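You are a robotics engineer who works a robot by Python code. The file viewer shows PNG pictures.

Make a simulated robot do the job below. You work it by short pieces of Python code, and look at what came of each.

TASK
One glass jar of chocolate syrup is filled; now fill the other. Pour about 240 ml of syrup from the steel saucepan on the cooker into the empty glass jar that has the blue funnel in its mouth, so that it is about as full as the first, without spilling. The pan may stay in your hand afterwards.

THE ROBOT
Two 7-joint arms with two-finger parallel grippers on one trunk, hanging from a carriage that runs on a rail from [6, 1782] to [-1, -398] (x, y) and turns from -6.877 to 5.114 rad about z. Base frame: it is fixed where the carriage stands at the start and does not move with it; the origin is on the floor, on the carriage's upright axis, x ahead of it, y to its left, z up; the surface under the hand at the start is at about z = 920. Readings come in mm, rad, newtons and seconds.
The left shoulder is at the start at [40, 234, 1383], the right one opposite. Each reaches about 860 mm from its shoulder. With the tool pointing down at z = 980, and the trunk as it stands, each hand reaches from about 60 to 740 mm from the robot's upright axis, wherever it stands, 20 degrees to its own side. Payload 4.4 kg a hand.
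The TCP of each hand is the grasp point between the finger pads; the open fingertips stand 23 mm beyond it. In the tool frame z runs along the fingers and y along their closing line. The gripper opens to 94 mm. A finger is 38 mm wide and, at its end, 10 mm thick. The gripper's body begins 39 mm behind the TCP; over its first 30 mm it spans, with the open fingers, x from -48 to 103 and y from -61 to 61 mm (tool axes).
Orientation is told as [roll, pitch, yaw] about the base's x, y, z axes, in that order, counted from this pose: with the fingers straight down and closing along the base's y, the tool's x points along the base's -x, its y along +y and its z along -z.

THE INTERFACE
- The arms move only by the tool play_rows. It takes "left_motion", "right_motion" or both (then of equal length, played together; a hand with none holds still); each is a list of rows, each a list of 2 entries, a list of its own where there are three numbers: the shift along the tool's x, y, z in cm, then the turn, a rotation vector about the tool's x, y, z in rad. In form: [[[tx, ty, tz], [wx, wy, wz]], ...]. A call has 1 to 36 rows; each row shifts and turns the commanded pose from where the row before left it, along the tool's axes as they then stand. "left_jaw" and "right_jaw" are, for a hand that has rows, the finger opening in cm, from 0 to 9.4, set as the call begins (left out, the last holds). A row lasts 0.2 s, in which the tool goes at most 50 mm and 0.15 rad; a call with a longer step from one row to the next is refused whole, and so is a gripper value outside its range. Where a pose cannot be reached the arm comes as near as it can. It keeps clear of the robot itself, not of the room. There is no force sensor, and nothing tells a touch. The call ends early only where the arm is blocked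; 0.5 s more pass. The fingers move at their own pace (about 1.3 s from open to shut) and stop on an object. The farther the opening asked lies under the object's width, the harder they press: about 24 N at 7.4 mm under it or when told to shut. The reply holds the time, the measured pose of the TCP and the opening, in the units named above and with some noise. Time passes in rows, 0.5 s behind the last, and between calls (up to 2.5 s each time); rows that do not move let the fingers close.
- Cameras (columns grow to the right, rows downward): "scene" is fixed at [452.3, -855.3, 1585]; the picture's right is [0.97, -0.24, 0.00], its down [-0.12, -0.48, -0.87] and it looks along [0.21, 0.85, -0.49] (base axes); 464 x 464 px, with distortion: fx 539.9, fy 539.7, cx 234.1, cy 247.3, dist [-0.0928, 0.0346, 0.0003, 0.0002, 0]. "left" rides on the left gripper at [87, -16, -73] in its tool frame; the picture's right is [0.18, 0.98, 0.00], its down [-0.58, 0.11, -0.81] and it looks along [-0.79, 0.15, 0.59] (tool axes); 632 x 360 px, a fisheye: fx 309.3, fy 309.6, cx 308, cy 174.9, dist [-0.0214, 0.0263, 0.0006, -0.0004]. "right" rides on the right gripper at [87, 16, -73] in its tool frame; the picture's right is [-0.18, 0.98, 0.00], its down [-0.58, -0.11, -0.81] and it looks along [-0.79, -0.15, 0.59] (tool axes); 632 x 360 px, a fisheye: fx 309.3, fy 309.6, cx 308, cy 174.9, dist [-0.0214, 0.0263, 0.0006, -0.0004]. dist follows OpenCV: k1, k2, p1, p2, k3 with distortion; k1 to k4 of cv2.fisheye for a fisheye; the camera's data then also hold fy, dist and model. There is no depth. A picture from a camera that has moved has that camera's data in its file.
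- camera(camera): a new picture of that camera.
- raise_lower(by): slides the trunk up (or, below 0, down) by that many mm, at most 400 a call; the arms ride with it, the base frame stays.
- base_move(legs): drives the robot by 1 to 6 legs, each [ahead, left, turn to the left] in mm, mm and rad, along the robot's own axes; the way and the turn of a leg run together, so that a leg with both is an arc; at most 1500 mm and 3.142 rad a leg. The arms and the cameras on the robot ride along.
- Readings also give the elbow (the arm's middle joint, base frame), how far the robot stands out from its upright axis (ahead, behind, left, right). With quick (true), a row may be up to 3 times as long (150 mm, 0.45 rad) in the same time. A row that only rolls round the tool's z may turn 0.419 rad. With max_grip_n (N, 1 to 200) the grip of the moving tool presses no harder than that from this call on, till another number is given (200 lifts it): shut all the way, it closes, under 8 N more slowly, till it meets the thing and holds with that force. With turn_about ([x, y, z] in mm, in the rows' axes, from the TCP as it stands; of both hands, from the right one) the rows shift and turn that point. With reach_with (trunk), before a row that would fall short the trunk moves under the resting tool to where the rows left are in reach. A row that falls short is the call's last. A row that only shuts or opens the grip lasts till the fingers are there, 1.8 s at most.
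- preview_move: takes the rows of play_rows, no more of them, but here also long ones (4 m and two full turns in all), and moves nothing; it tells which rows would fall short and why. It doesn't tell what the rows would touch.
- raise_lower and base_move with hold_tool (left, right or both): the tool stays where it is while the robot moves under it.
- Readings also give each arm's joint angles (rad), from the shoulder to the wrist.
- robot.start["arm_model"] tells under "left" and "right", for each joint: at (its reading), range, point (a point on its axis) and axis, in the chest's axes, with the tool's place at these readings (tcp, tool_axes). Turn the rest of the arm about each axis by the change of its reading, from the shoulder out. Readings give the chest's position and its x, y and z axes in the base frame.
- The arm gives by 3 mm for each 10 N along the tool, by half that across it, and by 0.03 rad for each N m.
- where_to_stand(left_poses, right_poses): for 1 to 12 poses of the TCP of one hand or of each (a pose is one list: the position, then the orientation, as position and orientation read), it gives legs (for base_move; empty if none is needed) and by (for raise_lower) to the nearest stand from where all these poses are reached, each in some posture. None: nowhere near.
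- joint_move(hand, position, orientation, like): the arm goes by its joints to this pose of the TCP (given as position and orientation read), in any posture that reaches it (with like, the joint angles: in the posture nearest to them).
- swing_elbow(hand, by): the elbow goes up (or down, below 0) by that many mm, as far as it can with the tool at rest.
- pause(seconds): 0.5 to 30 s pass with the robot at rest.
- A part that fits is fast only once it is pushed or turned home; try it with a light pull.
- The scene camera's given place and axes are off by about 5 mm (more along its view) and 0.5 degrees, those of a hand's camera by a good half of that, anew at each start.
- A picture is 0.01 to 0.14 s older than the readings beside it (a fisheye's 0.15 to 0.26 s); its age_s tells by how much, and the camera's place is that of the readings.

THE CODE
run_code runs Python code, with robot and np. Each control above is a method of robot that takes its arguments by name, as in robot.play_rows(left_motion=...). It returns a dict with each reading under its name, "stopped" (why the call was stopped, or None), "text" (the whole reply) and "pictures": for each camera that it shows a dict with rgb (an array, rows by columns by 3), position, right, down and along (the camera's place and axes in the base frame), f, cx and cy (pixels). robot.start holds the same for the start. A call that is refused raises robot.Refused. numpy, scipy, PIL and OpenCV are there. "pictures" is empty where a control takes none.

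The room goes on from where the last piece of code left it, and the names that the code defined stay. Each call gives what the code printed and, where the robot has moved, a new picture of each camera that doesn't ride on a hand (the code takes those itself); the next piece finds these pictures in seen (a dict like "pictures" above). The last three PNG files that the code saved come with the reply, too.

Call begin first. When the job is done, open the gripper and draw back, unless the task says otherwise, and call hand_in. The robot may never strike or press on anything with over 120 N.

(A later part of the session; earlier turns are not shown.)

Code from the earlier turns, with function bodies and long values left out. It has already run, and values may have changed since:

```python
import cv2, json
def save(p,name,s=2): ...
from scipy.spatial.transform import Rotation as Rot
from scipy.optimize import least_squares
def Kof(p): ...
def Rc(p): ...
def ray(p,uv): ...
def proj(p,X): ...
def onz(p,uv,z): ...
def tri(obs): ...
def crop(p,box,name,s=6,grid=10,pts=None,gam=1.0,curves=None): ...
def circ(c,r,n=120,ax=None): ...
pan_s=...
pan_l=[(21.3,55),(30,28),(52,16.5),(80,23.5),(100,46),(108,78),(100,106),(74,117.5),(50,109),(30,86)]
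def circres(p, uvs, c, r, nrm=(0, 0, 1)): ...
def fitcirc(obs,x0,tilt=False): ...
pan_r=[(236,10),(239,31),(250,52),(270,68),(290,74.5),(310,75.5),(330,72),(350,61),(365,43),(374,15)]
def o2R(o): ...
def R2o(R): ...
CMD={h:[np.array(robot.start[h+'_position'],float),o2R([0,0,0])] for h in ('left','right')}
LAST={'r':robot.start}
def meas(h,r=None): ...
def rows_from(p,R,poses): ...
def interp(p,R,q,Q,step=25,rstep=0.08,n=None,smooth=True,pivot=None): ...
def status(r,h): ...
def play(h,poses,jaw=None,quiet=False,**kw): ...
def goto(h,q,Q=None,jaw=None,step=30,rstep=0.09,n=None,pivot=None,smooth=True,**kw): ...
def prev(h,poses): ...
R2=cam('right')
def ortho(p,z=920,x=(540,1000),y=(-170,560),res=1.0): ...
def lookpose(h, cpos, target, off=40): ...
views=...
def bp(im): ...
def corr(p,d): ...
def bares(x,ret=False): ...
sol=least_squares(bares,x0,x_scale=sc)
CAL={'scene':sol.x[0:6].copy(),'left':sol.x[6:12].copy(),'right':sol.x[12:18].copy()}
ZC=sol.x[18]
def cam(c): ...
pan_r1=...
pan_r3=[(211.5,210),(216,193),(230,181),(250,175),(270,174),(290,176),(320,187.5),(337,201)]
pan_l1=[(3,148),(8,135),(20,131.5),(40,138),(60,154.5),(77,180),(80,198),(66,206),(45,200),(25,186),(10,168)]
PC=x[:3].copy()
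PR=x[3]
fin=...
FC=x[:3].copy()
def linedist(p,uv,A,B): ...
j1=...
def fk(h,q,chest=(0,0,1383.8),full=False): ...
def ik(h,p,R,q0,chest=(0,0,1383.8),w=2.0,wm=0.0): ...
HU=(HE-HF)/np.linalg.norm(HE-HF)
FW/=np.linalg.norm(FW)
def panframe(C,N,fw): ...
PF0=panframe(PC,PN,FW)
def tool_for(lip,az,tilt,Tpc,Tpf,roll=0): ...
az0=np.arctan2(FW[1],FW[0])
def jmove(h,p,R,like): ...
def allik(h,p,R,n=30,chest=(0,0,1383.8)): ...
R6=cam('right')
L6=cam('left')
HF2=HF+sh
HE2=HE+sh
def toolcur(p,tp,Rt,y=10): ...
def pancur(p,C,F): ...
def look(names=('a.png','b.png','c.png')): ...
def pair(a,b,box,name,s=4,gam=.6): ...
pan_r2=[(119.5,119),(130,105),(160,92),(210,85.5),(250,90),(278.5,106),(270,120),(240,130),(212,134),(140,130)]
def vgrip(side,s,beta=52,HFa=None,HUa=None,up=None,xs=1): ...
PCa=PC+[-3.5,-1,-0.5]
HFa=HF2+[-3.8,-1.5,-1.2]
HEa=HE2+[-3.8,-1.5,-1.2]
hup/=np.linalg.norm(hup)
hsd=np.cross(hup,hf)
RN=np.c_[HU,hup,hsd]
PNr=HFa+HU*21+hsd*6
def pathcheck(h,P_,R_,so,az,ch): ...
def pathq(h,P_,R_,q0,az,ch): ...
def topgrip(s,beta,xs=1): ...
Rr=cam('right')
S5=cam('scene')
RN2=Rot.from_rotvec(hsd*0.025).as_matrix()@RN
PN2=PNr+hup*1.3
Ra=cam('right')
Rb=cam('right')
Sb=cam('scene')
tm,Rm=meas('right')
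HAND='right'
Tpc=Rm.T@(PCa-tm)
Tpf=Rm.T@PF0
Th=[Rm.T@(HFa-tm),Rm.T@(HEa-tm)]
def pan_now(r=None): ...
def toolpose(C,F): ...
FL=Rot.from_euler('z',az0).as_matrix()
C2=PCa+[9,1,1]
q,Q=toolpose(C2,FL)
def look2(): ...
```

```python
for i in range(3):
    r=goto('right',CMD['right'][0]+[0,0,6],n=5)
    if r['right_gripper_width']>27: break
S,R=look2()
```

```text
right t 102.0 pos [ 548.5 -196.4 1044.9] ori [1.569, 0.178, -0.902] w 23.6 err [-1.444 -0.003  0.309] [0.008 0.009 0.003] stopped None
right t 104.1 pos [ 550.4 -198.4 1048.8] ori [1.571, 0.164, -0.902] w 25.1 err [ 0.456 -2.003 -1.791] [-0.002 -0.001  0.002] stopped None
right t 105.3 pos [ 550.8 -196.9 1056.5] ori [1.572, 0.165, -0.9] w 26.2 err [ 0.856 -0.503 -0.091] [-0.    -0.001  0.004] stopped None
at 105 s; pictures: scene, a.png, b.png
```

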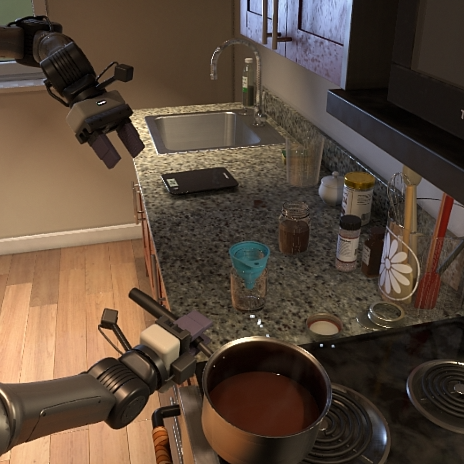

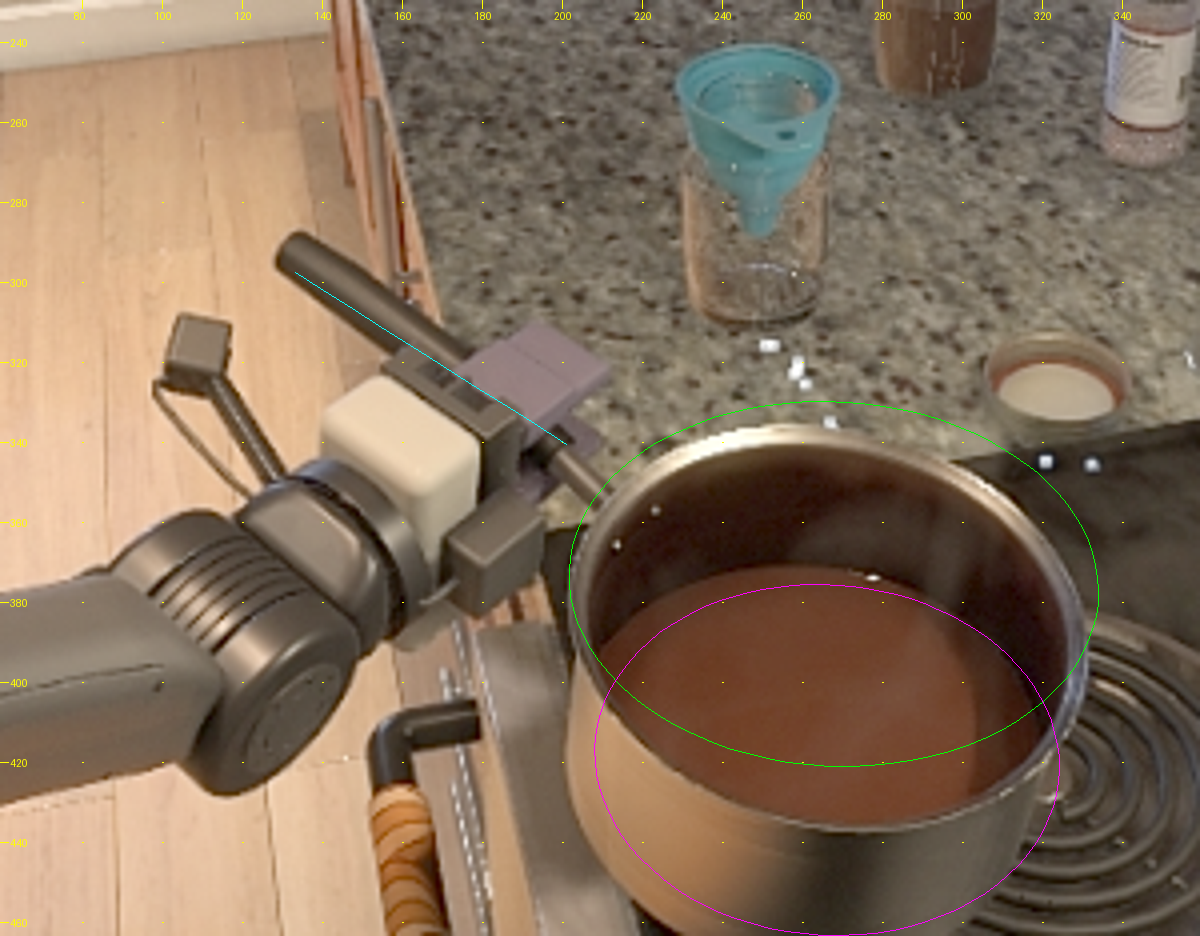

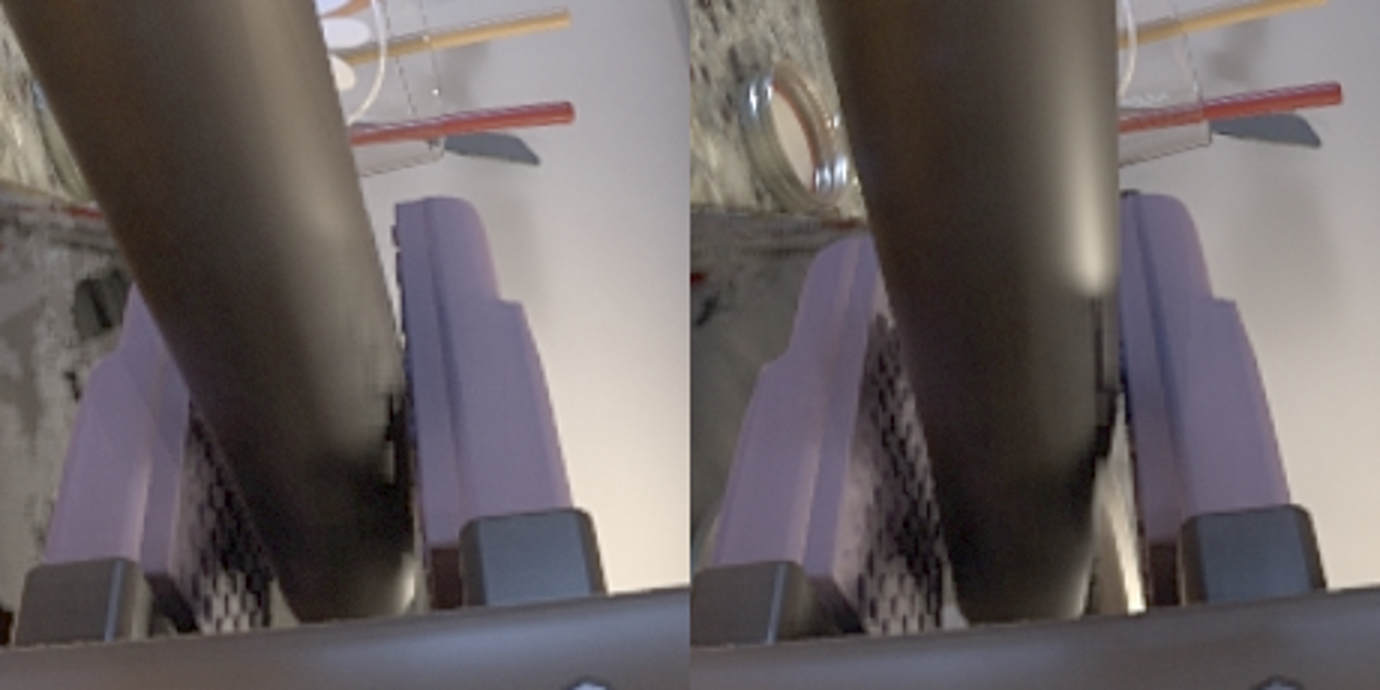

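```python
hist=[CMD['right'][0].copy()]
for i in range(4):
    r=goto('right',CMD['right'][0]+[0,0,8]+FW*4.5,n=6); hist.append(CMD['right'][0].copy())
    if r['right_gripper_width']>36: break
S,R=look2()
```

```text
right t 106.9 pos [ 553.  -199.9 1065.6] ori [1.571, 0.17, -0.901] w 27.4 err [0.281 0.039 1.009] [0.003 0.003 0.003] stopped None
right t 108.4 pos [ 557.  -205.4 1073.1] ori [1.569, 0.17, -0.903] w 29.2 err [ 1.505 -1.919  0.509] [0.002 0.004 0.002] stopped None
right t 109.7 pos [ 559.2 -207.6 1080.2] ori [1.57, 0.172, -0.902] w 30.5 err [ 0.929 -0.577 -0.391] [0.004 0.005 0.003] stopped None
right t 111.0 pos [ 561.  -210.2 1088.2] ori [1.571, 0.165, -0.902] w 32.5 err [-0.046  0.365 -0.391] [-0.001 -0.     0.002] stopped None
at 111 s; pictures: scene, a.png, b.png
```

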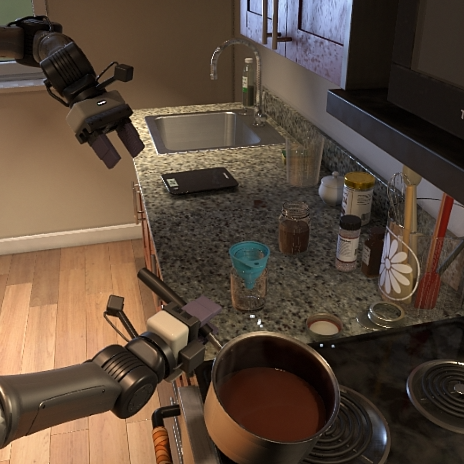

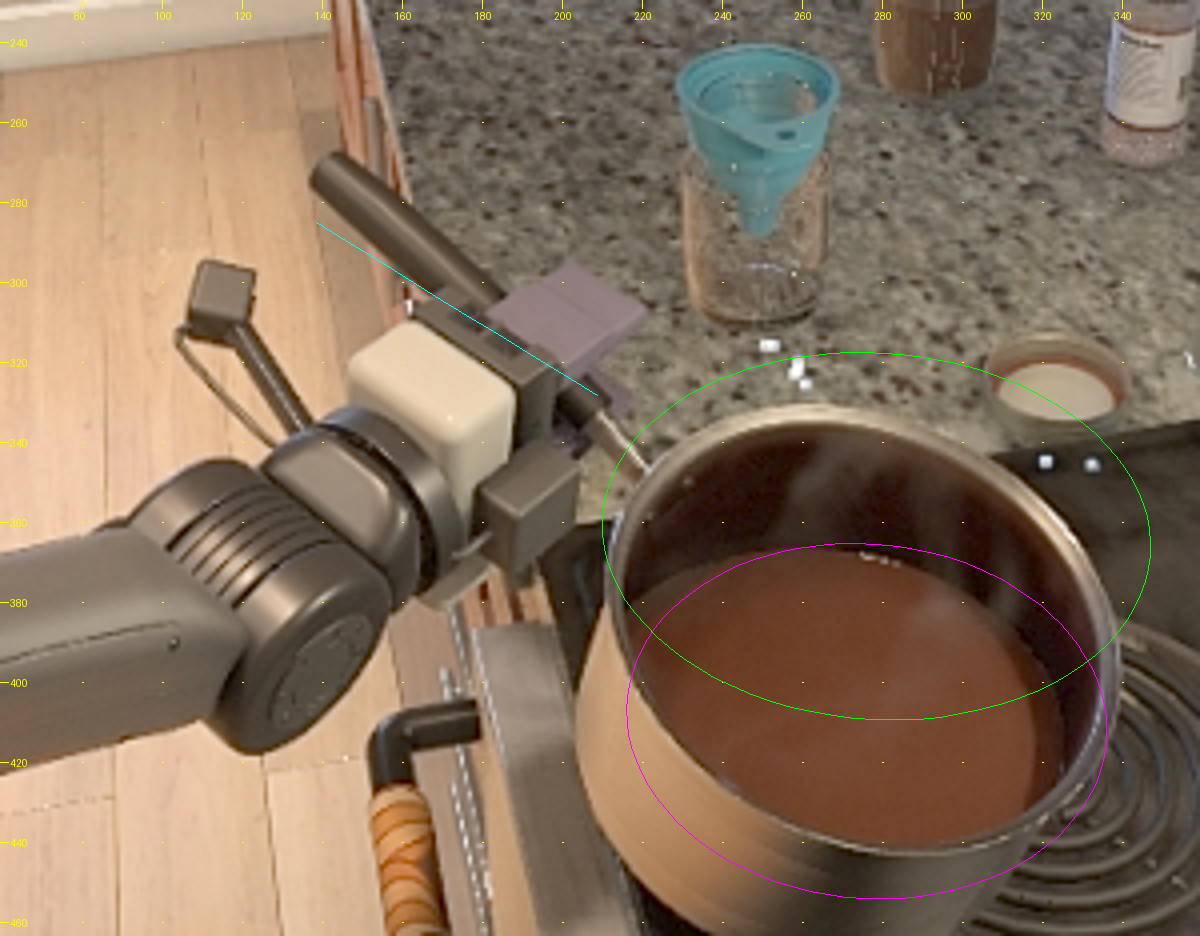

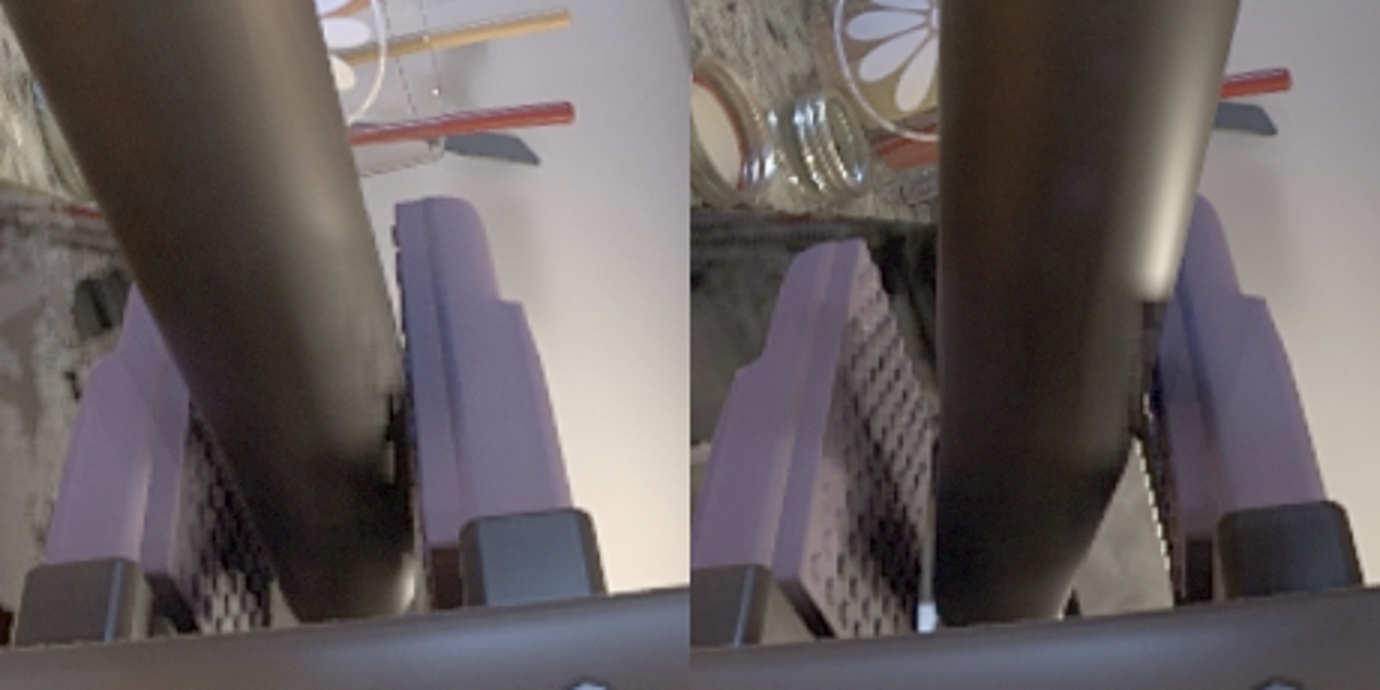

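```python
r=goto('right',hist[0],n=14)
r=goto('right',q+[0,0,1],n=12)
S6=cam('scene');R6b=cam('right')
C,F=pan_now();tp,Rt=meas('right');hl=np.linspace(tp+Rt@Th[0],tp+Rt@Th[1],10)
crop(S6,(100,280,360,464),'a.png',5,gam=.6,grid=10,curves=pancur(S6,C,F)+[proj(S6,hl)])
pair(Rb,R6b,(200,0,430,230),'b.png',3)
chest=np.array(r['chest position'])
HUl=(hl[-1]-hl[0]);HUl/=np.linalg.norm(HUl)
def pathq2(h,P_,R_,q0,az,ch,C,F):
    tc=R_.T@(C-P_);tf=R_.T@F
    dirv=np.array([np.cos(az),np.sin(az),0]);lip=FC-13*dirv+[0,0,40]
    keyp=[(P_,R_),tool_for(C+F[:,0]*PR+[-10,0,110],az0,0.15,tc,tf),tool_for(lip+[0,0,75],az,0.15,tc,tf),tool_for(lip+[0,0,20],az,.45,tc,tf),tool_for(lip,az,.7,tc,tf),tool_for(lip,az,1.0,tc,tf)]
    qq=q0.copy();Q=[];E=0;M=9
    for a,b in zip([keyp[0]]+keyp[:-1],keyp):
        for PP,RR in interp(*a,*b,n=5,smooth=False):
            qq,e,m=ik(h,PP,RR,qq,ch,w=1,wm=0.5);Q.append(qq);E=max(E,e);M=min(M,m)
    Q=np.array(Q);return round(E),round(M,2),Q[4::5,5].round(2),Q[4::5,3].round(2),Q[4::5,6].round(2)
for beta in (30,45):
  for xs in (1,-1):
    P_,R_=vgrip(-1,130,beta,hl[0],HUl,F[:,2],xs);print(beta,xs,P_)
    for q0 in allik('left',P_,R_,n=14,chest=chest): print('     ->',*pathq2('left',P_,R_,q0,az0,chest,C,F))
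```

```text
right t 114.1 pos [ 550.8 -197.7 1058.2] ori [1.572, 0.155, -0.905] w 26.2 err [ 0.856 -1.303  1.609] [-0.008 -0.007 -0.001] stopped None
right t 116.9 pos [ 551.6 -197.6 1029.3] ori [1.57, 0.146, -0.904] w 21.8 err [ 1.656 -1.203  1.709] [-0.017 -0.011  0.   ] stopped None
30 1 [ 480.911 -115.847 1041.025]
   [ 0.608  0.2   -1.225  1.181 -0.611  0.515 -0.332] 0.6 [ 261.742  280.107 1167.672]
   [ 1.058  0.166 -2.067  1.181 -2.197 -0.609  1.843] 0.5 [ 358.404  269.263 1271.092]
   [ 0.575  0.187 -1.162  1.181  2.424 -0.539  2.871] 0.13 [ 253.587  276.056 1161.233]
     -> 0 0.6 [0.51 0.04 1.   0.98 1.12 1.38] [1.18 1.7  1.57 1.64 1.6  1.35] [-0.33  0.22 -0.14  0.39  0.81  1.13]
     -> 176 0.0 [-0.61 -0.09 -1.02 -0.89 -0.84 -0.8 ] [1.18 1.7  1.57 1.59 1.56 1.52] [1.84 1.76 2.5  2.85 3.   3.  ]
     -> 218 0.0 [-0.54 -0.06 -1.   -0.91 -0.95 -2.  ] [1.18 1.68 1.57 1.6  1.54 0.03] [2.87 3.   3.   3.   3.   3.  ]
30 -1 [ 480.911 -115.847 1041.025]
   [ 0.387  0.056 -0.759  1.18   1.876 -0.759 -0.035] 0.46 [ 202.525  233.885 1128.79 ]
   [ 0.904  0.221 -1.773  1.18   0.466  0.49   2.11 ] 0.62 [ 328.585  286.626 1232.638]
   [ 1.046  0.172 -2.044  1.18  -2.23  -0.597 -1.283] 0.52 [ 356.217  271.144 1267.927]
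     -> 0 0.32 [-0.76 -0.7  -1.31 -1.36 -1.49 -1.68] [1.18 1.7  1.57 1.64 1.6  1.35] [-0.04  1.02  0.34  0.73  1.04  1.29]
     -> 176 0.0 [0.49 0.04 0.99 0.87 0.87 0.8 ] [1.18 1.7  1.57 1.64 1.55 1.51] [2.11 2.22 2.63 3.   3.   3.  ]
     -> 107 0.0 [-0.6  -0.08 -1.02 -0.89 -0.89 -1.14] [1.18 1.7  1.57 1.59 1.52 1.25] [-1.28 -1.33 -0.65 -0.29  0.    0.43]
45 1 [ 480.911 -115.847 1041.025]
   [ 0.705  0.135 -1.274  0.977 -0.593  0.857 -0.325] 0.54 [ 289.993  255.377 1187.824]
   [ 1.125  0.056 -2.235  0.977 -2.425 -0.889  2.177] 0.33 [ 370.225  230.935 1288.314]
   [ 0.626  0.103 -1.091  0.976  2.322 -0.92   2.911] 0.09 [ 271.622  245.478 1171.901]
     -> 0 0.42 [0.86 0.49 1.35 1.33 1.4  1.59] [0.98 1.54 1.39 1.45 1.41 1.17] [-0.33  0.31 -0.06  0.36  0.71  1.02]
     -> 178 0.0 [-0.89 -0.56 -1.33 -1.25 -1.23 -1.24] [0.98 1.54 1.39 1.39 1.36 1.28] [2.18 2.31 2.55 2.89 3.   3.  ]
     -> 207 0.0 [-0.92 -0.45 -1.32 -1.27 -1.36 -2.01] [0.98 1.52 1.39 1.4  1.27 0.03] [2.91 3.   3.   3.   3.   3.  ]
45 -1 [ 480.911 -115.847 1041.025]
   [ 0.503  0.011 -0.768  0.976  1.956 -1.068 -0.119] 0.41 [ 240.505  217.125 1150.262]
   [ 1.112  0.065 -2.203  0.976 -2.466 -0.878 -0.947] 0.36 [ 368.376  233.685 1284.915]
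   [ 0.96   0.138 -1.84   0.976  0.183  0.798  2.43 ] 0.54 [ 342.596  256.309 1245.868]
     -> 0 0.23 [-1.07 -0.91 -1.58 -1.58 -1.64 -1.78] [0.98 1.54 1.39 1.45 1.41 1.17] [-0.12  0.69  0.26  0.62  0.92  1.18]
     -> 65 0.0 [-0.88 -0.54 -1.32 -1.25 -1.29 -1.5 ] [0.98 1.54 1.39 1.39 1.31 1.04] [-0.95 -0.79 -0.58 -0.25  0.07  0.49]
     -> 178 0.0 [0.8  0.44 1.29 1.21 1.24 1.27] [0.98 1.54 1.39 1.45 1.37 1.25] [2.43 2.66 2.72 3.   3.   3.  ]
at 117 s; pictures: scene, a.png, b.png
```

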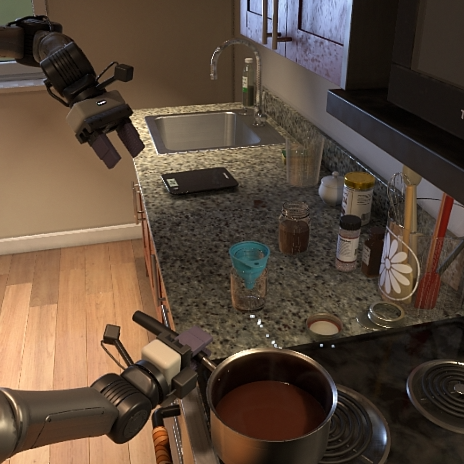

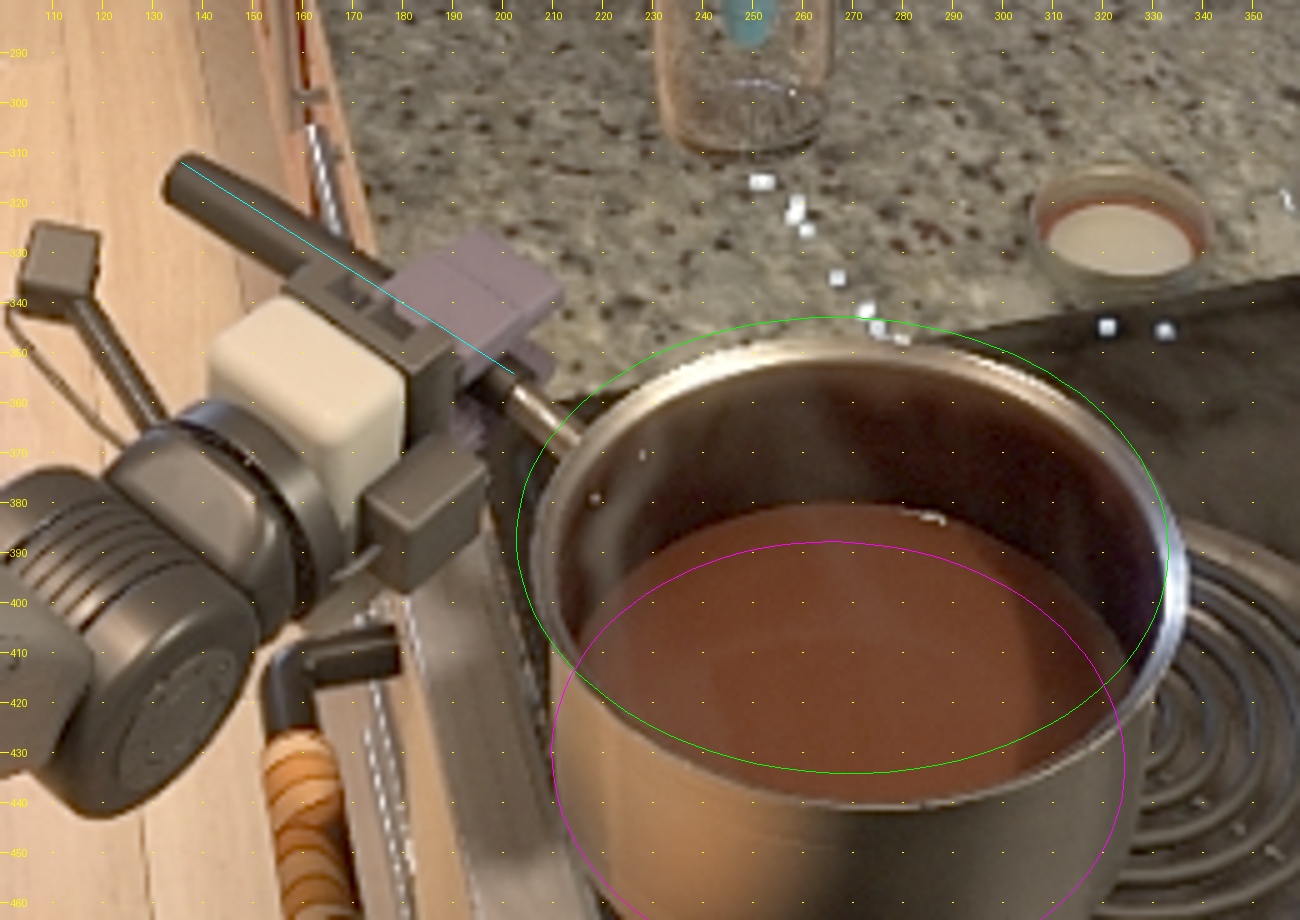

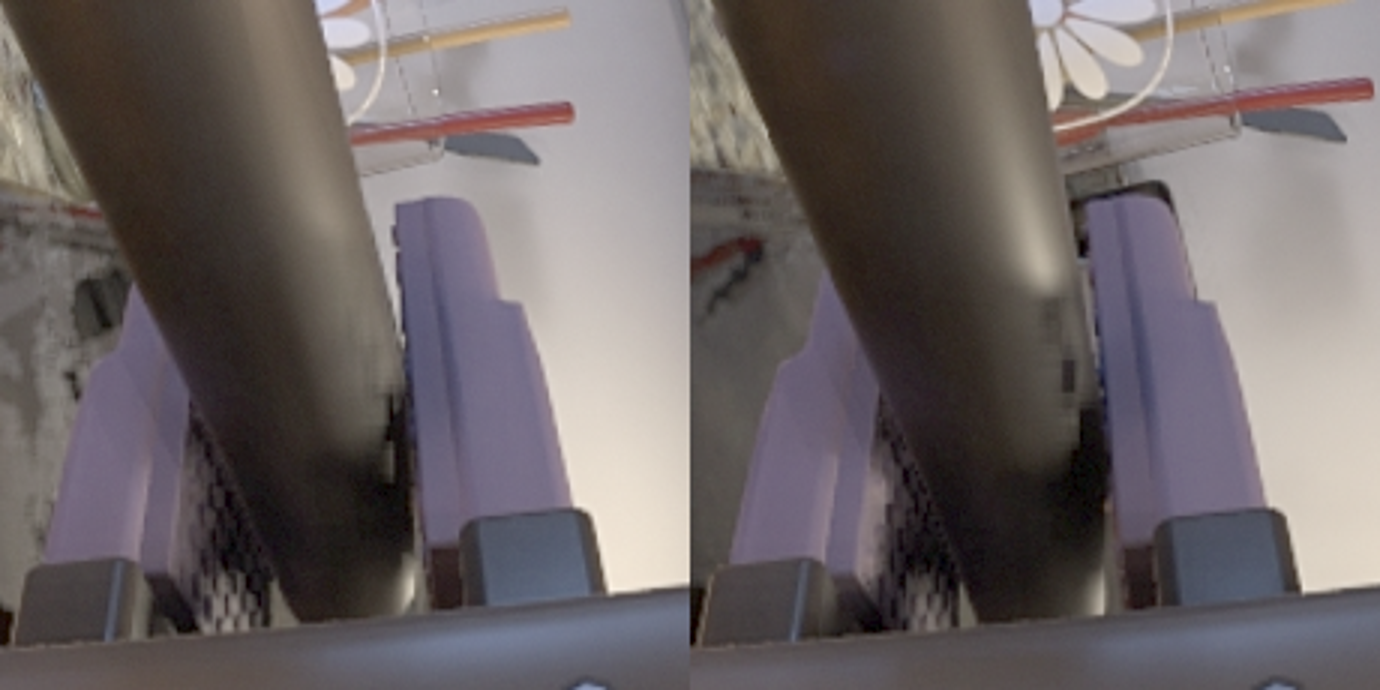

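```python
RL=o2R([0,1.15,2.235])
pL=np.array([500,-150,1250.])
r=prev('left',[(pL,RL)])
if 'short' not in r['text']: r=goto('left',pL,RL);print(r['left_joint angles'])
L8=cam('left');S8=cam('scene');save(L8,'a.png',2)
status(LAST['r'],'right')
```

```text
every row is in reach
left t 119.6 pos [ 501.5 -148.8 1250.2] ori [0.003, 1.146, 2.237] w 44.7 err [1.5 1.2 0.2] [ 0.002  0.003 -0.001] stopped None
[1.056, 0.23, -1.424, 1.819, -2.854, 0.813, 0.894]
right t 119.6 pos [ 551.9 -198.  1029.4] ori [1.57, 0.147, -0.904] w 21.5 err [ 1.956 -1.603  1.809] [-0.016 -0.011  0.   ] stopped None
at 120 s; pictures: scene, a.png
```

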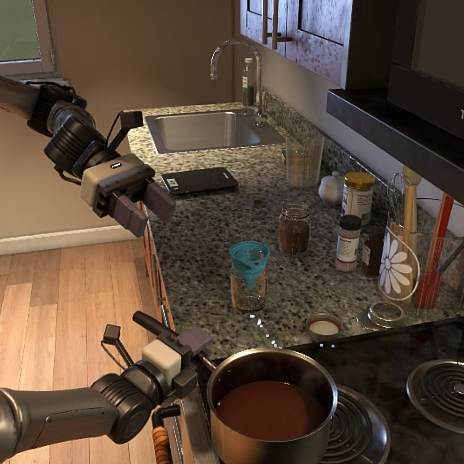

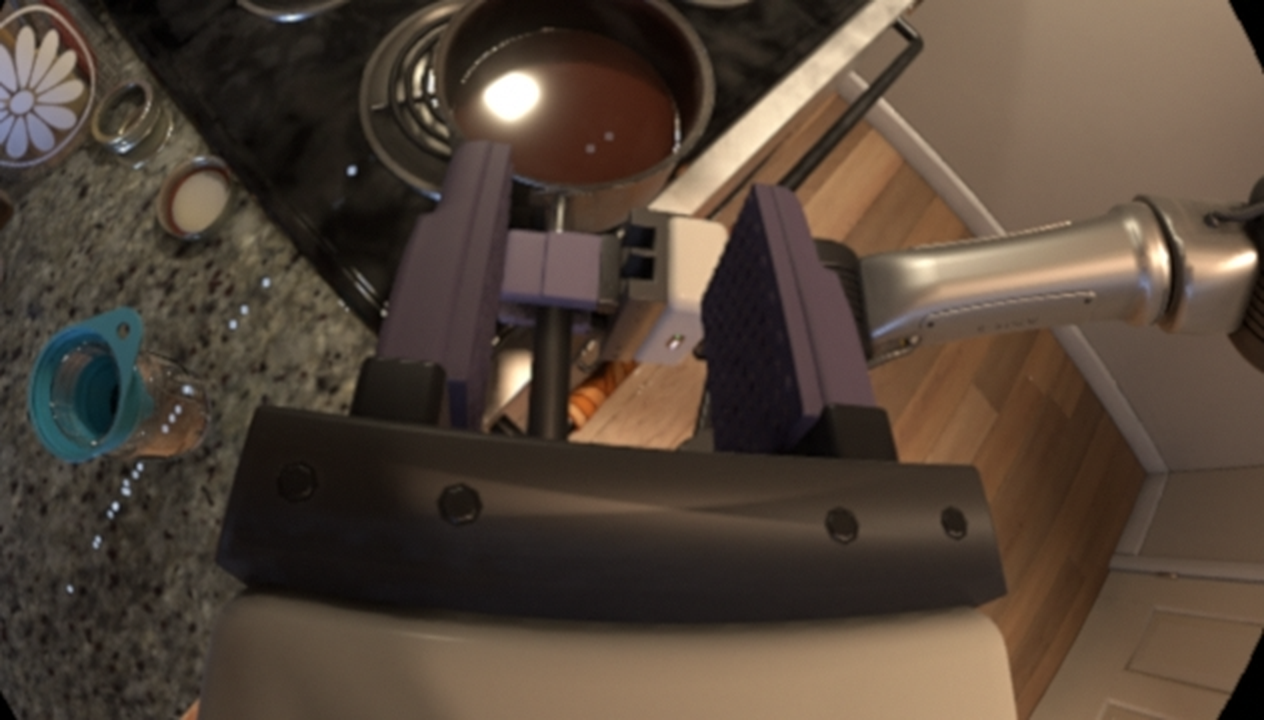

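```python
crop(L8,(205,0,375,225),'a.png',5,gam=.6)
ps=[(205.7,392),(210,373),(230,356),(250,349),(270,347.3),(290,349.5),(310,358),(330,376),(337.5,397),(331,417),(310,434),(290,440),(270,441.3),(250,439),(230,431),(212,413)]
print(fitcirc([(S8,ps)],[640,-315,1028,93],True))
```

```text
(array([ 2989.198,  6269.977, -5801.171,  1250.035,     0.003,     0.001]), array([-0.7,  0.6, -0. , -0.1, -0.1,  0.4, -0.3, -0.4,  0.4,  0.3, -0.1, -0.5, -0.5,  0.4,  0.8, -0.3]))
at 120 s; pictures: a.png
```

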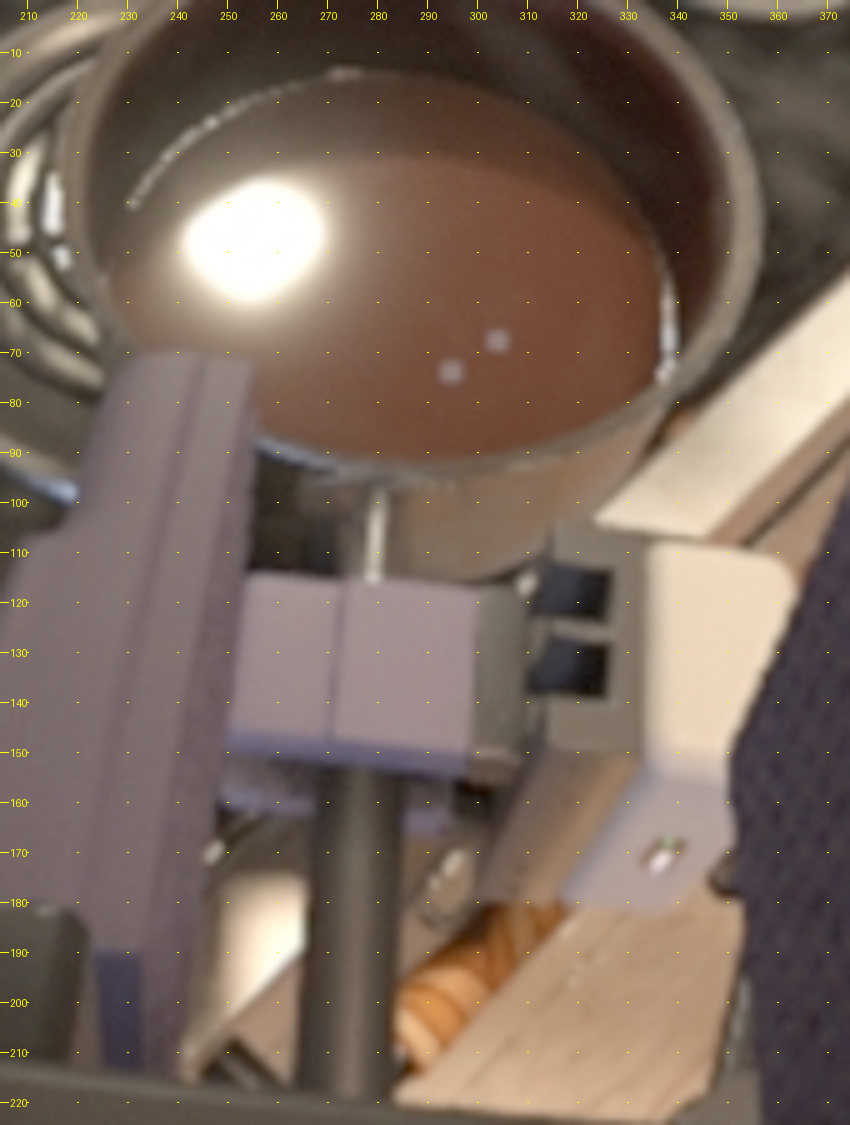

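```python
pl=[(225,7),(217.5,25),(217,42),(222,60),(260,90.5),(280,96.5),(300,95.5),(320,90),(340,78),(353,60),(357.5,43),(352,20),(336,0)]
x,e=fitcirc([(S8,ps),(L8,pl)],[640,-315,1028,93],True);print(x,e)
Cn=x[:3].copy();Nn=np.array([x[4],x[5],1]);Nn/=np.linalg.norm(Nn)
# handle axis = intersection of the two view planes
def plane(p,a,b):
    n=np.cross(ray(p,a),ray(p,b));n/=np.linalg.norm(n);return n,n@p['position']
n1,d1=plane(L8,(276.2,160),(274,212)); n2,d2=plane(S8,(134.5,314.8),(202,358.2))
u=np.cross(n1,n2);u/=np.linalg.norm(u);u*=np.sign(u@HU)
def onplane(p,uv,n,d):
    r_=ray(p,uv);return p['position']+r_*(d-n@p['position'])/(n@r_)
HEn=onplane(S8,(134.5,314.8),n1,d1);HFn=onplane(S8,(202,358.2),n1,d1)
print(u,HEn,HFn,np.linalg.norm(HEn-HFn))
tp,Rt=meas('right');print('in right tool',Rt.T@(HEn-tp),Rt.T@(HFn-tp),Rt.T@(Cn-tp),Rt.T@Nn)
print('old',Th,Tpc,Tpf[:,2])
Fn=panframe(Cn,Nn,-u);print('in pan frame',Fn.T@(HFn-Cn),Fn.T@(HEn-Cn),'before',PF0.T@(HF2-PC),PF0.T@(HE2-PC))
sy=[(S8,[(216,405),(230,389),(250,381.7),(268,380),(290,384.5),(310,395),(323,408)]),(L8,[(231,40),(240,28),(255,18.5),(275,13.5),(300,17),(320,28),(334,46),(338.5,62)])]
print('syrup',fitcirc(sy,[640,-315,965,87]))
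```

```text
[ 642.306 -321.482 1029.576   93.663    0.      -0.004] [ 1.7  2.4  0.6 -0.1 -0.6 -0.5 -1.6 -2.1 -1.3 -0.9 -0.5 -0.3  0.2  1.6  2.5  2.   3.   1.1  0.   0.6 -0.1  0.8 -0.9 -2.3 -3.  -3.  -1.   0.9  2.5]
[-0.636  0.755  0.158] [ 467.507 -106.818 1040.955] [ 560.094 -216.701 1017.955] 145.51885741853616
in right tool [124.203  -6.717  -9.918] [-21.227  -8.431  -5.12 ] [-151.271   22.572   -5.346] [ 0.143  0.99  -0.003]
old [array([-21.401,   0.474,  -5.131]), array([125.882,  -4.723,  -4.963])] [-141.654   25.395   -4.668] [0.165 0.986 0.001]
in pan frame [-133.062    4.564  -12.098] [-276.832    4.564   10.398] before [-122.841   -0.037   -4.061] [-268.956   -0.136   15.162]
syrup (array([ 642.373, -320.362,  966.453,   86.249]), array([ 1.5,  1.7,  0. , -0.7, -2.1, -2.5, -1.5,  0.4,  1.4,  1.7,  2. ,  1.2,  0.2, -1.2, -1.9]))
at 120 s; pictures: none, as the robot has not moved
```

```python
goto('left',[560,120,1230],o2R([0,1.05,2.5]));L9=cam('left')
goto('left',[640,240,1200],o2R([0,0.55,2.2]));L10=cam('left')
save(L9,'a.png',1.5);save(L10,'b.png',1.5)
def uncorr(p,d):
    q=dict(p);R=Rc(p)@Rot.from_rotvec(d[3:6]).as_matrix().T;q['position']=p['position']-R@d[:3];q['right'],q['down'],q['along']=R.T;return q
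for k,c,p in [('L6','left',L6),('L8','left',L8),('L9','left',L9),('L10','left',L10),('R6','right',R6)]:
    views[k]=(c,uncorr(p,CAL[c]))
def mktracks(thr=0.66):
    VV={k:corr(p,CAL[c]) for k,(c,p) in views.items()}
    O={k:bp(ortho(p,ZC)) for k,p in VV.items()}
    tr=[];hw=18;sr=12
    for i in range(hw+sr,460-hw-sr,22):
        for j in range(hw+sr,730-hw-sr,22):
            T=O['S1'][i-hw:i+hw+1,j-hw:j+hw+1]
            ob={'S1':proj(VV['S1'],[540+i,-170+j,ZC])}
            for k in views:
                if k=='S1':continue
                W=O[k][i-hw-sr:i+hw+sr+1,j-hw-sr:j+hw+sr+1]
                if W.std()<1e-3: continue
                m=cv2.matchTemplate(W,T,cv2.TM_CCOEFF_NORMED)
                a,b=np.unravel_index(m.argmax(),m.shape)
                if m[a,b]>thr and 0<a<2*sr and 0<b<2*sr:
                    da=0.5*(m[a-1,b]-m[a+1,b])/(m[a-1,b]-2*m[a,b]+m[a+1,b]);db=0.5*(m[a,b-1]-m[a,b+1])/(m[a,b-1]-2*m[a,b]+m[a,b+1])
                    ob[k]=proj(VV[k],[540+i+a+da-sr,-170+j+b+db-sr,ZC])
            if len(ob)>=3: tr.append(ob)
    return tr
tracks=mktracks();keys=list(views)
print(len(tracks),{k:sum(k in t for t in tracks) for k in views})
idx={k:[i for i,t in enumerate(tracks) if k in t] for k in keys}
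UV={k:np.array([tracks[i][k] for i in idx[k]]) for k in keys}
x0=np.zeros(19+6*len(keys));x0[:19]=sol.x[:19]
sc=np.array(([1]*3+[.002]*3)*3+[1]+([1]*3+[.002]*3)*len(keys))
sol2=least_squares(bares,x0,x_scale=sc)
print(np.median(abs(bares(x0,True))),np.median(abs(bares(sol2.x,True))))
np.set_printoptions(precision=4)
print(sol2.x[:18].reshape(3,6),sol2.x[18]);print(sol2.x[19:].reshape(-1,6))
np.set_printoptions(precision=3)
```

```text
left t 123.5 pos [ 558.6  118.2 1228.7] ori [-0.01, 1.053, 2.488] w 44.7 err [-1.4 -1.8 -1.3] [ 0.002 -0.005 -0.003] stopped None
left t 126.0 pos [ 638.5  239.3 1199.4] ori [0.003, 0.549, 2.196] w 44.7 err [-1.5 -0.7 -0.6] [-0.001  0.003 -0.006] stopped None
402 {'S1': 402, 'L0': 275, 'L1': 256, 'L2': 245, 'R0': 161, 'R1': 234, 'R3': 89, 'R4': 220, 'R5': 223, 'L6': 162, 'L8': 152, 'L9': 236, 'L10': 169, 'R6': 52}
0.5260874821350399 0.06461716409938845
[[-0.279  -0.0804 -2.8028 -0.0021  0.0021  0.0068]
 [-0.2275  0.4115 -1.0089 -0.0089  0.0025 -0.0009]
 [-1.3367  4.5166  2.6254  0.005   0.0072 -0.0029]] 914.9051368870879
[[-0.     -0.     -0.     -0.      0.      0.    ]
 [ 0.456   0.8971 -0.0142 -0.0013 -0.0009  0.0024]
 [ 0.8381 -0.6751 -0.247   0.0007 -0.0007  0.0019]
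 [-1.6377  0.0144  0.8717  0.0001  0.0013 -0.0007]
 [ 0.1648  0.5709 -0.2294 -0.0007  0.0007  0.0007]
 [-0.8878  0.1816  0.7174 -0.0011 -0.0005  0.0019]
 [-1.0997 -1.2391 -0.7253  0.0003  0.0029 -0.0066]
 [ 0.6696  0.3813 -0.3737 -0.0005  0.0002  0.0011]
 [ 1.3328 -0.0185  0.5189  0.0036 -0.0017  0.0022]
 [ 0.1912 -0.15    0.3297  0.0011  0.0004  0.0019]
 [ 0.6788  2.1606 -0.6565 -0.0056  0.     -0.0005]
 [-0.6797 -0.5975  1.1911  0.0003 -0.0007  0.0007]
 [ 0.1371 -1.6195 -1.5463  0.0038  0.0009 -0.0058]
 [-0.2771  0.4457  0.2766 -0.0011 -0.0009  0.0004]]
at 126 s; pictures: scene, a.png, b.png
```

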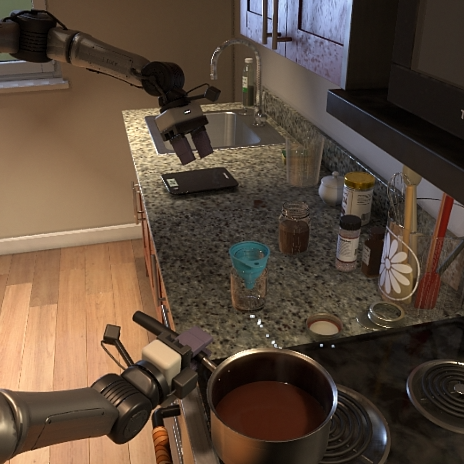

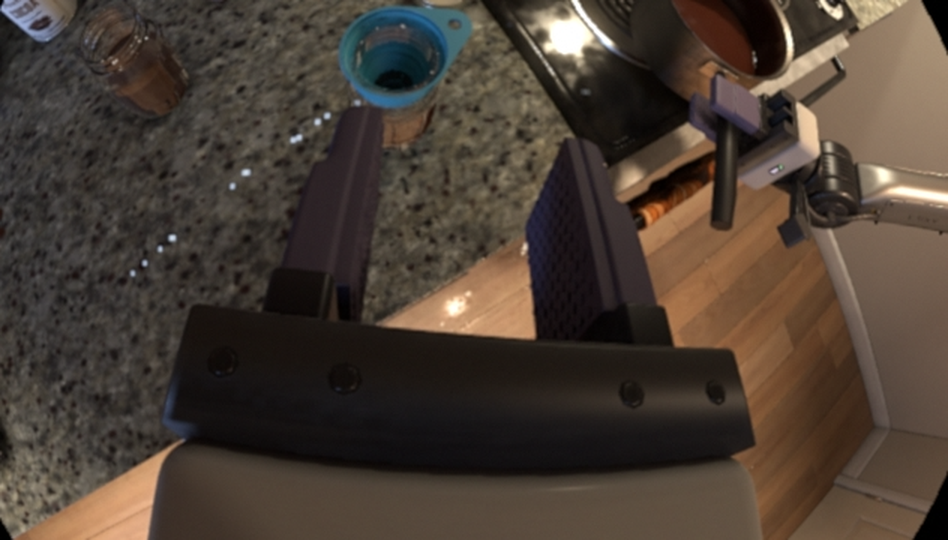

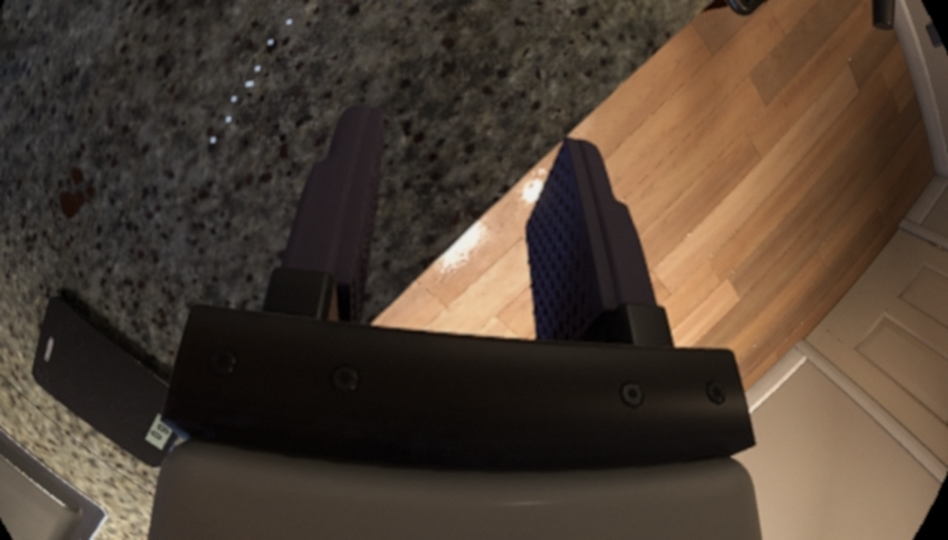

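```python
CAL_old={k:v.copy() for k,v in CAL.items()}
CAL={'scene':sol2.x[0:6].copy(),'left':sol2.x[6:12].copy(),'right':sol2.x[12:18].copy()}; ZC=sol2.x[18]
V={k:corr(corr(views[k][1],CAL[views[k][0]]),sol2.x[19+6*n:25+6*n]) for n,k in enumerate(keys)}
V['R2']=corr(R2,CAL['right'])
fin2=[(V[k],u) for k,(p,u) in zip(['R4','R5','L1'],fin)]
x,e=fitcirc(fin2,[705,50,1040,38]);print('funnel inner',x,abs(e).max()); FC=x[:3].copy();FR=x[3]
j12=[(V[k],u) for k,(p,u) in zip(['R3','R4','L2','S1','R0'],j1)]
x,e=fitcirc(j12,[875,245,985,35]);print('jar1 level',x,abs(e).max(),x[2]-ZC); J1=x.copy()
x,e=fitcirc([(V['S1'],pan_s),(V['L0'],pan_l),(V['R0'],pan_r),(V['R1'],pan_r1),(V['R2'],pan_r2),(V['R3'],pan_r3),(V['L1'],pan_l1)],[628,-311,1030,92],True);print('rim first',x,np.std(e))
PC=x[:3].copy();PR=x[3];PN=np.array([x[4],x[5],1]);PN/=np.linalg.norm(PN)
HE0=tri([(V['S1'],(133.2,329.5)),(V['R1'],(469.5,13.5)),(V['R3'],(382.7,51.2)),(V['L1'],(57,58))]);print(HE0)
HF0=tri([(V['S1'],(198.5,364.5)),(V['R1'],(389,75)),(V['R2'],(366.5,172.5)),(V['R6'],(307.7,83.2)),(V['L6'],(291.5,70))]);print(HF0)
F_=panframe(PC,PN,HF0[0]-HE0[0]);HFp=F_.T@(HF0[0]-PC);HEp=F_.T@(HE0[0]-PC);print('pan frame',HFp,HEp)
x,e=fitcirc([(V['S1'],ps),(V['L8'],pl)],[640,-315,1028,93],True);print('rim now',x,e)
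Cn=x[:3].copy();Nn=np.array([x[4],x[5],1]);Nn/=np.linalg.norm(Nn)
n1,d1=plane(V['L8'],(276.2,160),(274,212))
HEn=onplane(V['S1'],(134.5,314.8),n1,d1);HFn=onplane(V['S1'],(202,358.2),n1,d1)
print(HEn,HFn,np.linalg.norm(HEn-HFn), tri([(V['S1'],(134.5,314.8)),(V['L9'],(481.5,150))]))
tp,Rt=meas('right');print('in right tool',Rt.T@(HEn-tp),Rt.T@(HFn-tp),Rt.T@(Cn-tp),Rt.T@Nn)
Fn=panframe(Cn,Nn,HFn-HEn);print('in pan frame',Fn.T@(HFn-Cn),Fn.T@(HEn-Cn))
print('syrup',fitcirc([(V['S1'],sy[0][1]),(V['L8'],sy[1][1])],[640,-315,965,87]))
crop(V['L9'],(400,0,560,175),'a.png',6,gam=.6,curves=pancur(V['L9'],Cn,Fn)+[proj(V['L9'],np.linspace(HFn,HEn,10))])
crop(V['L9'],(215,0,325,105),'b.png',8,gam=.6,curves=[proj(V['L9'],circ(FC,FR))])
```

```text
funnel inner [ 711.056   50.105 1044.786   37.723] 1.5
jar1 level [882.092 247.898 979.68   35.475] 1.6 64.77505597527136
rim first [ 620.334 -332.904 1017.519  107.242   -0.205   -0.17 ] 18.399966879411355
(array([ 463.448, -100.161, 1007.833]), [array([ 0.8, -0. ]), array([0.2, 0.2]), array([0.4, 0.3]), array([-0.8, -1.2])])
(array([ 555.649, -214.516, 1007.195]), [array([ 0.8, -0.2]), array([-0.1, -1.5]), array([0.5, 1.7]), array([-0.5, -0.4]), array([0.8, 0.2])])
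pan frame [-132.73    20.333  -16.607] [-279.626   20.333  -16.497]
rim now [ 640.289 -320.101 1031.415   94.278   -0.004    0.011] [-0.6  1.   0.4  0.3  0.1  0.4 -0.6 -1.1 -0.2  0.2  0.2 -0.1 -0.1  0.7  0.9 -0.3  1.  -0.4 -1.   0.   0.3  1.6  0.3 -0.8 -1.2 -1.4 -0.2  0.5  1.1]
[ 467.095 -111.077 1046.416] [ 559.548 -220.007 1023.737] 144.66415155383703 (array([ 467.908, -112.575, 1047.28 ]), [array([0.5, 0. ]), array([0.3, 0.6])])
in right tool [121.97   -0.889 -12.759] [-22.596  -2.262  -7.621] [-148.649   24.296   -6.23 ] [0.159 0.987 0.003]
in pan frame [-128.635    3.336   -6.208] [-271.245    3.336   18.088]
syrup (array([ 639.742, -318.793,  969.107,   85.26 ]), array([ 0.3,  1.1, -0. , -0.2, -1. , -0.8,  0.8, -0.6,  0.1,  0.3,  0.7,  0.3, -0.1, -0.6, -0.4]))
at 126 s; pictures: a.png, b.png
```

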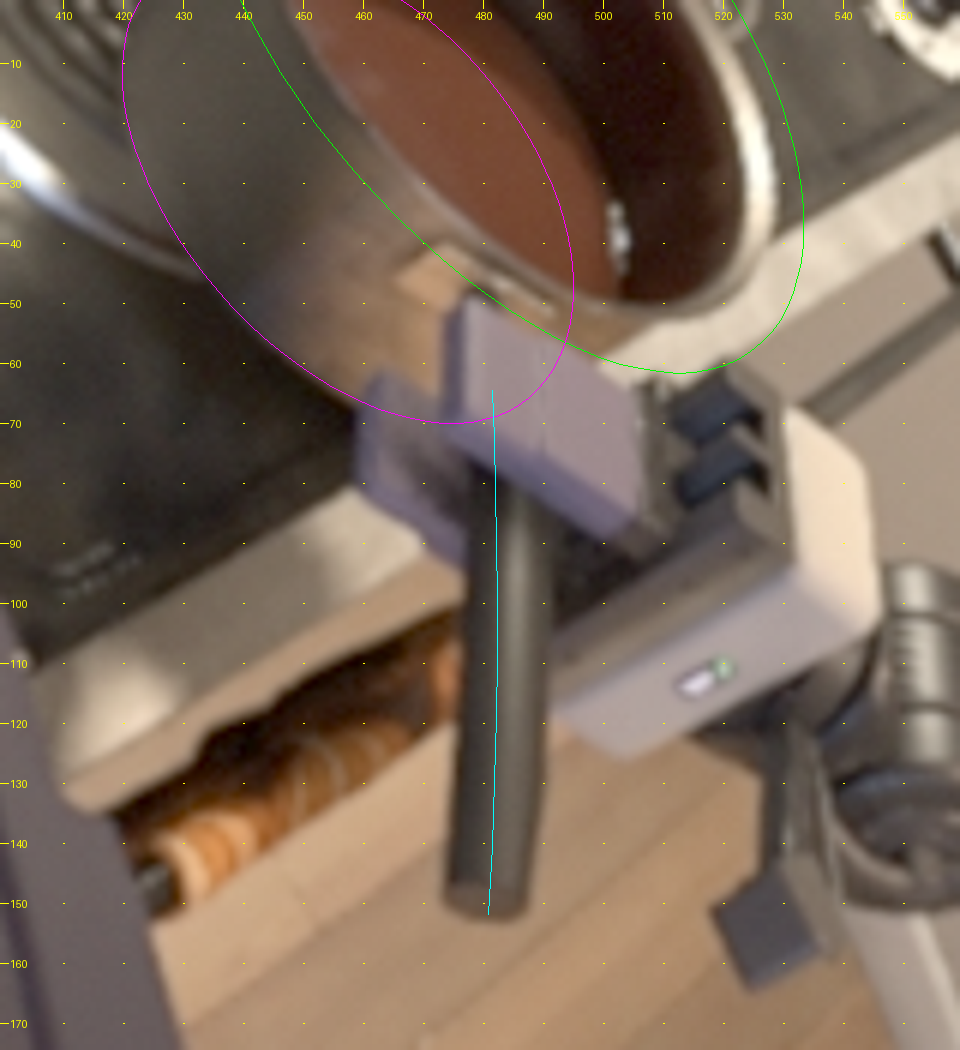

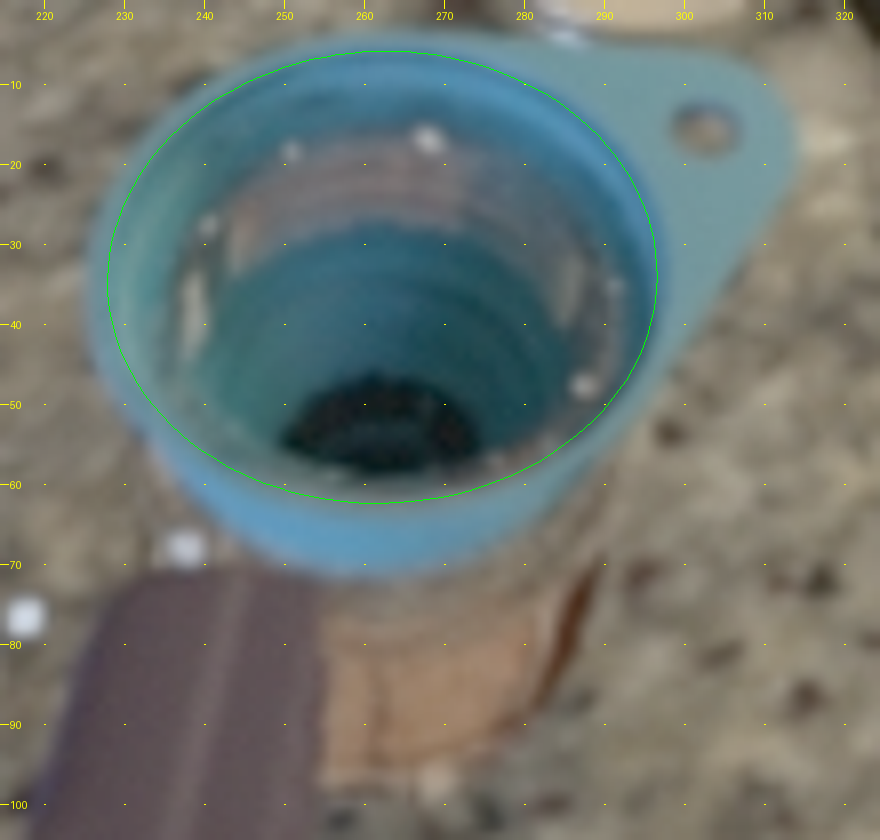

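```python
PR=93.5
Nn=np.array([0,0,1.]);Cn=np.array([640.5,-319.5,1031.0])
HEn=np.array([467.6,-111.8,1046.8]);HFn=np.array([559.3,-221.0,1023.6])
HUn=(HEn-HFn)/np.linalg.norm(HEn-HFn)
Fn=panframe(Cn,Nn,Cn-HEn);azn=np.arctan2(Fn[1,0],Fn[0,0]);print(azn,HUn)
PL,RLg=vgrip(-1,128,45,HFn,HUn,Nn,1);print(PL,RLg,R2o(RLg))
chest=np.array(LAST['r']['chest position'])
p1=np.array([470,120,1230.])
qq,e,m=ik('left',p1,RLg,np.array([0.705,0.135,-1.274,0.977,-0.593,0.857,-0.325]),chest,w=1,wm=.5);print(qq,e,m)
goto('left',[540,200,1250],o2R([0,0.9,2.2]))
preL=PL-RLg[:,2]*90
r=prev('left',[(p1,RLg),(preL,RLg),(PL,RLg)])
```

```text
-0.8765792046704978 [-0.635  0.756  0.161]
[ 478.054 -124.25  1044.155] [[ 0.99   0.103 -0.093]
 [-0.08  -0.123 -0.989]
 [-0.114  0.987 -0.114]] [ 1.456 -0.114  3.061]
[ 0.864  0.862 -1.214  1.753 -0.518  0.822  0.061] 0.0061695953784553165 0.7607003189063872
left t 127.9 pos [ 539.5  200.5 1251.1] ori [-0.002, 0.898, 2.202] w 44.7 err [-0.5  0.5  1.1] [0.002 0.    0.004] stopped None
every row is in reach
at 128 s; pictures: scene
```

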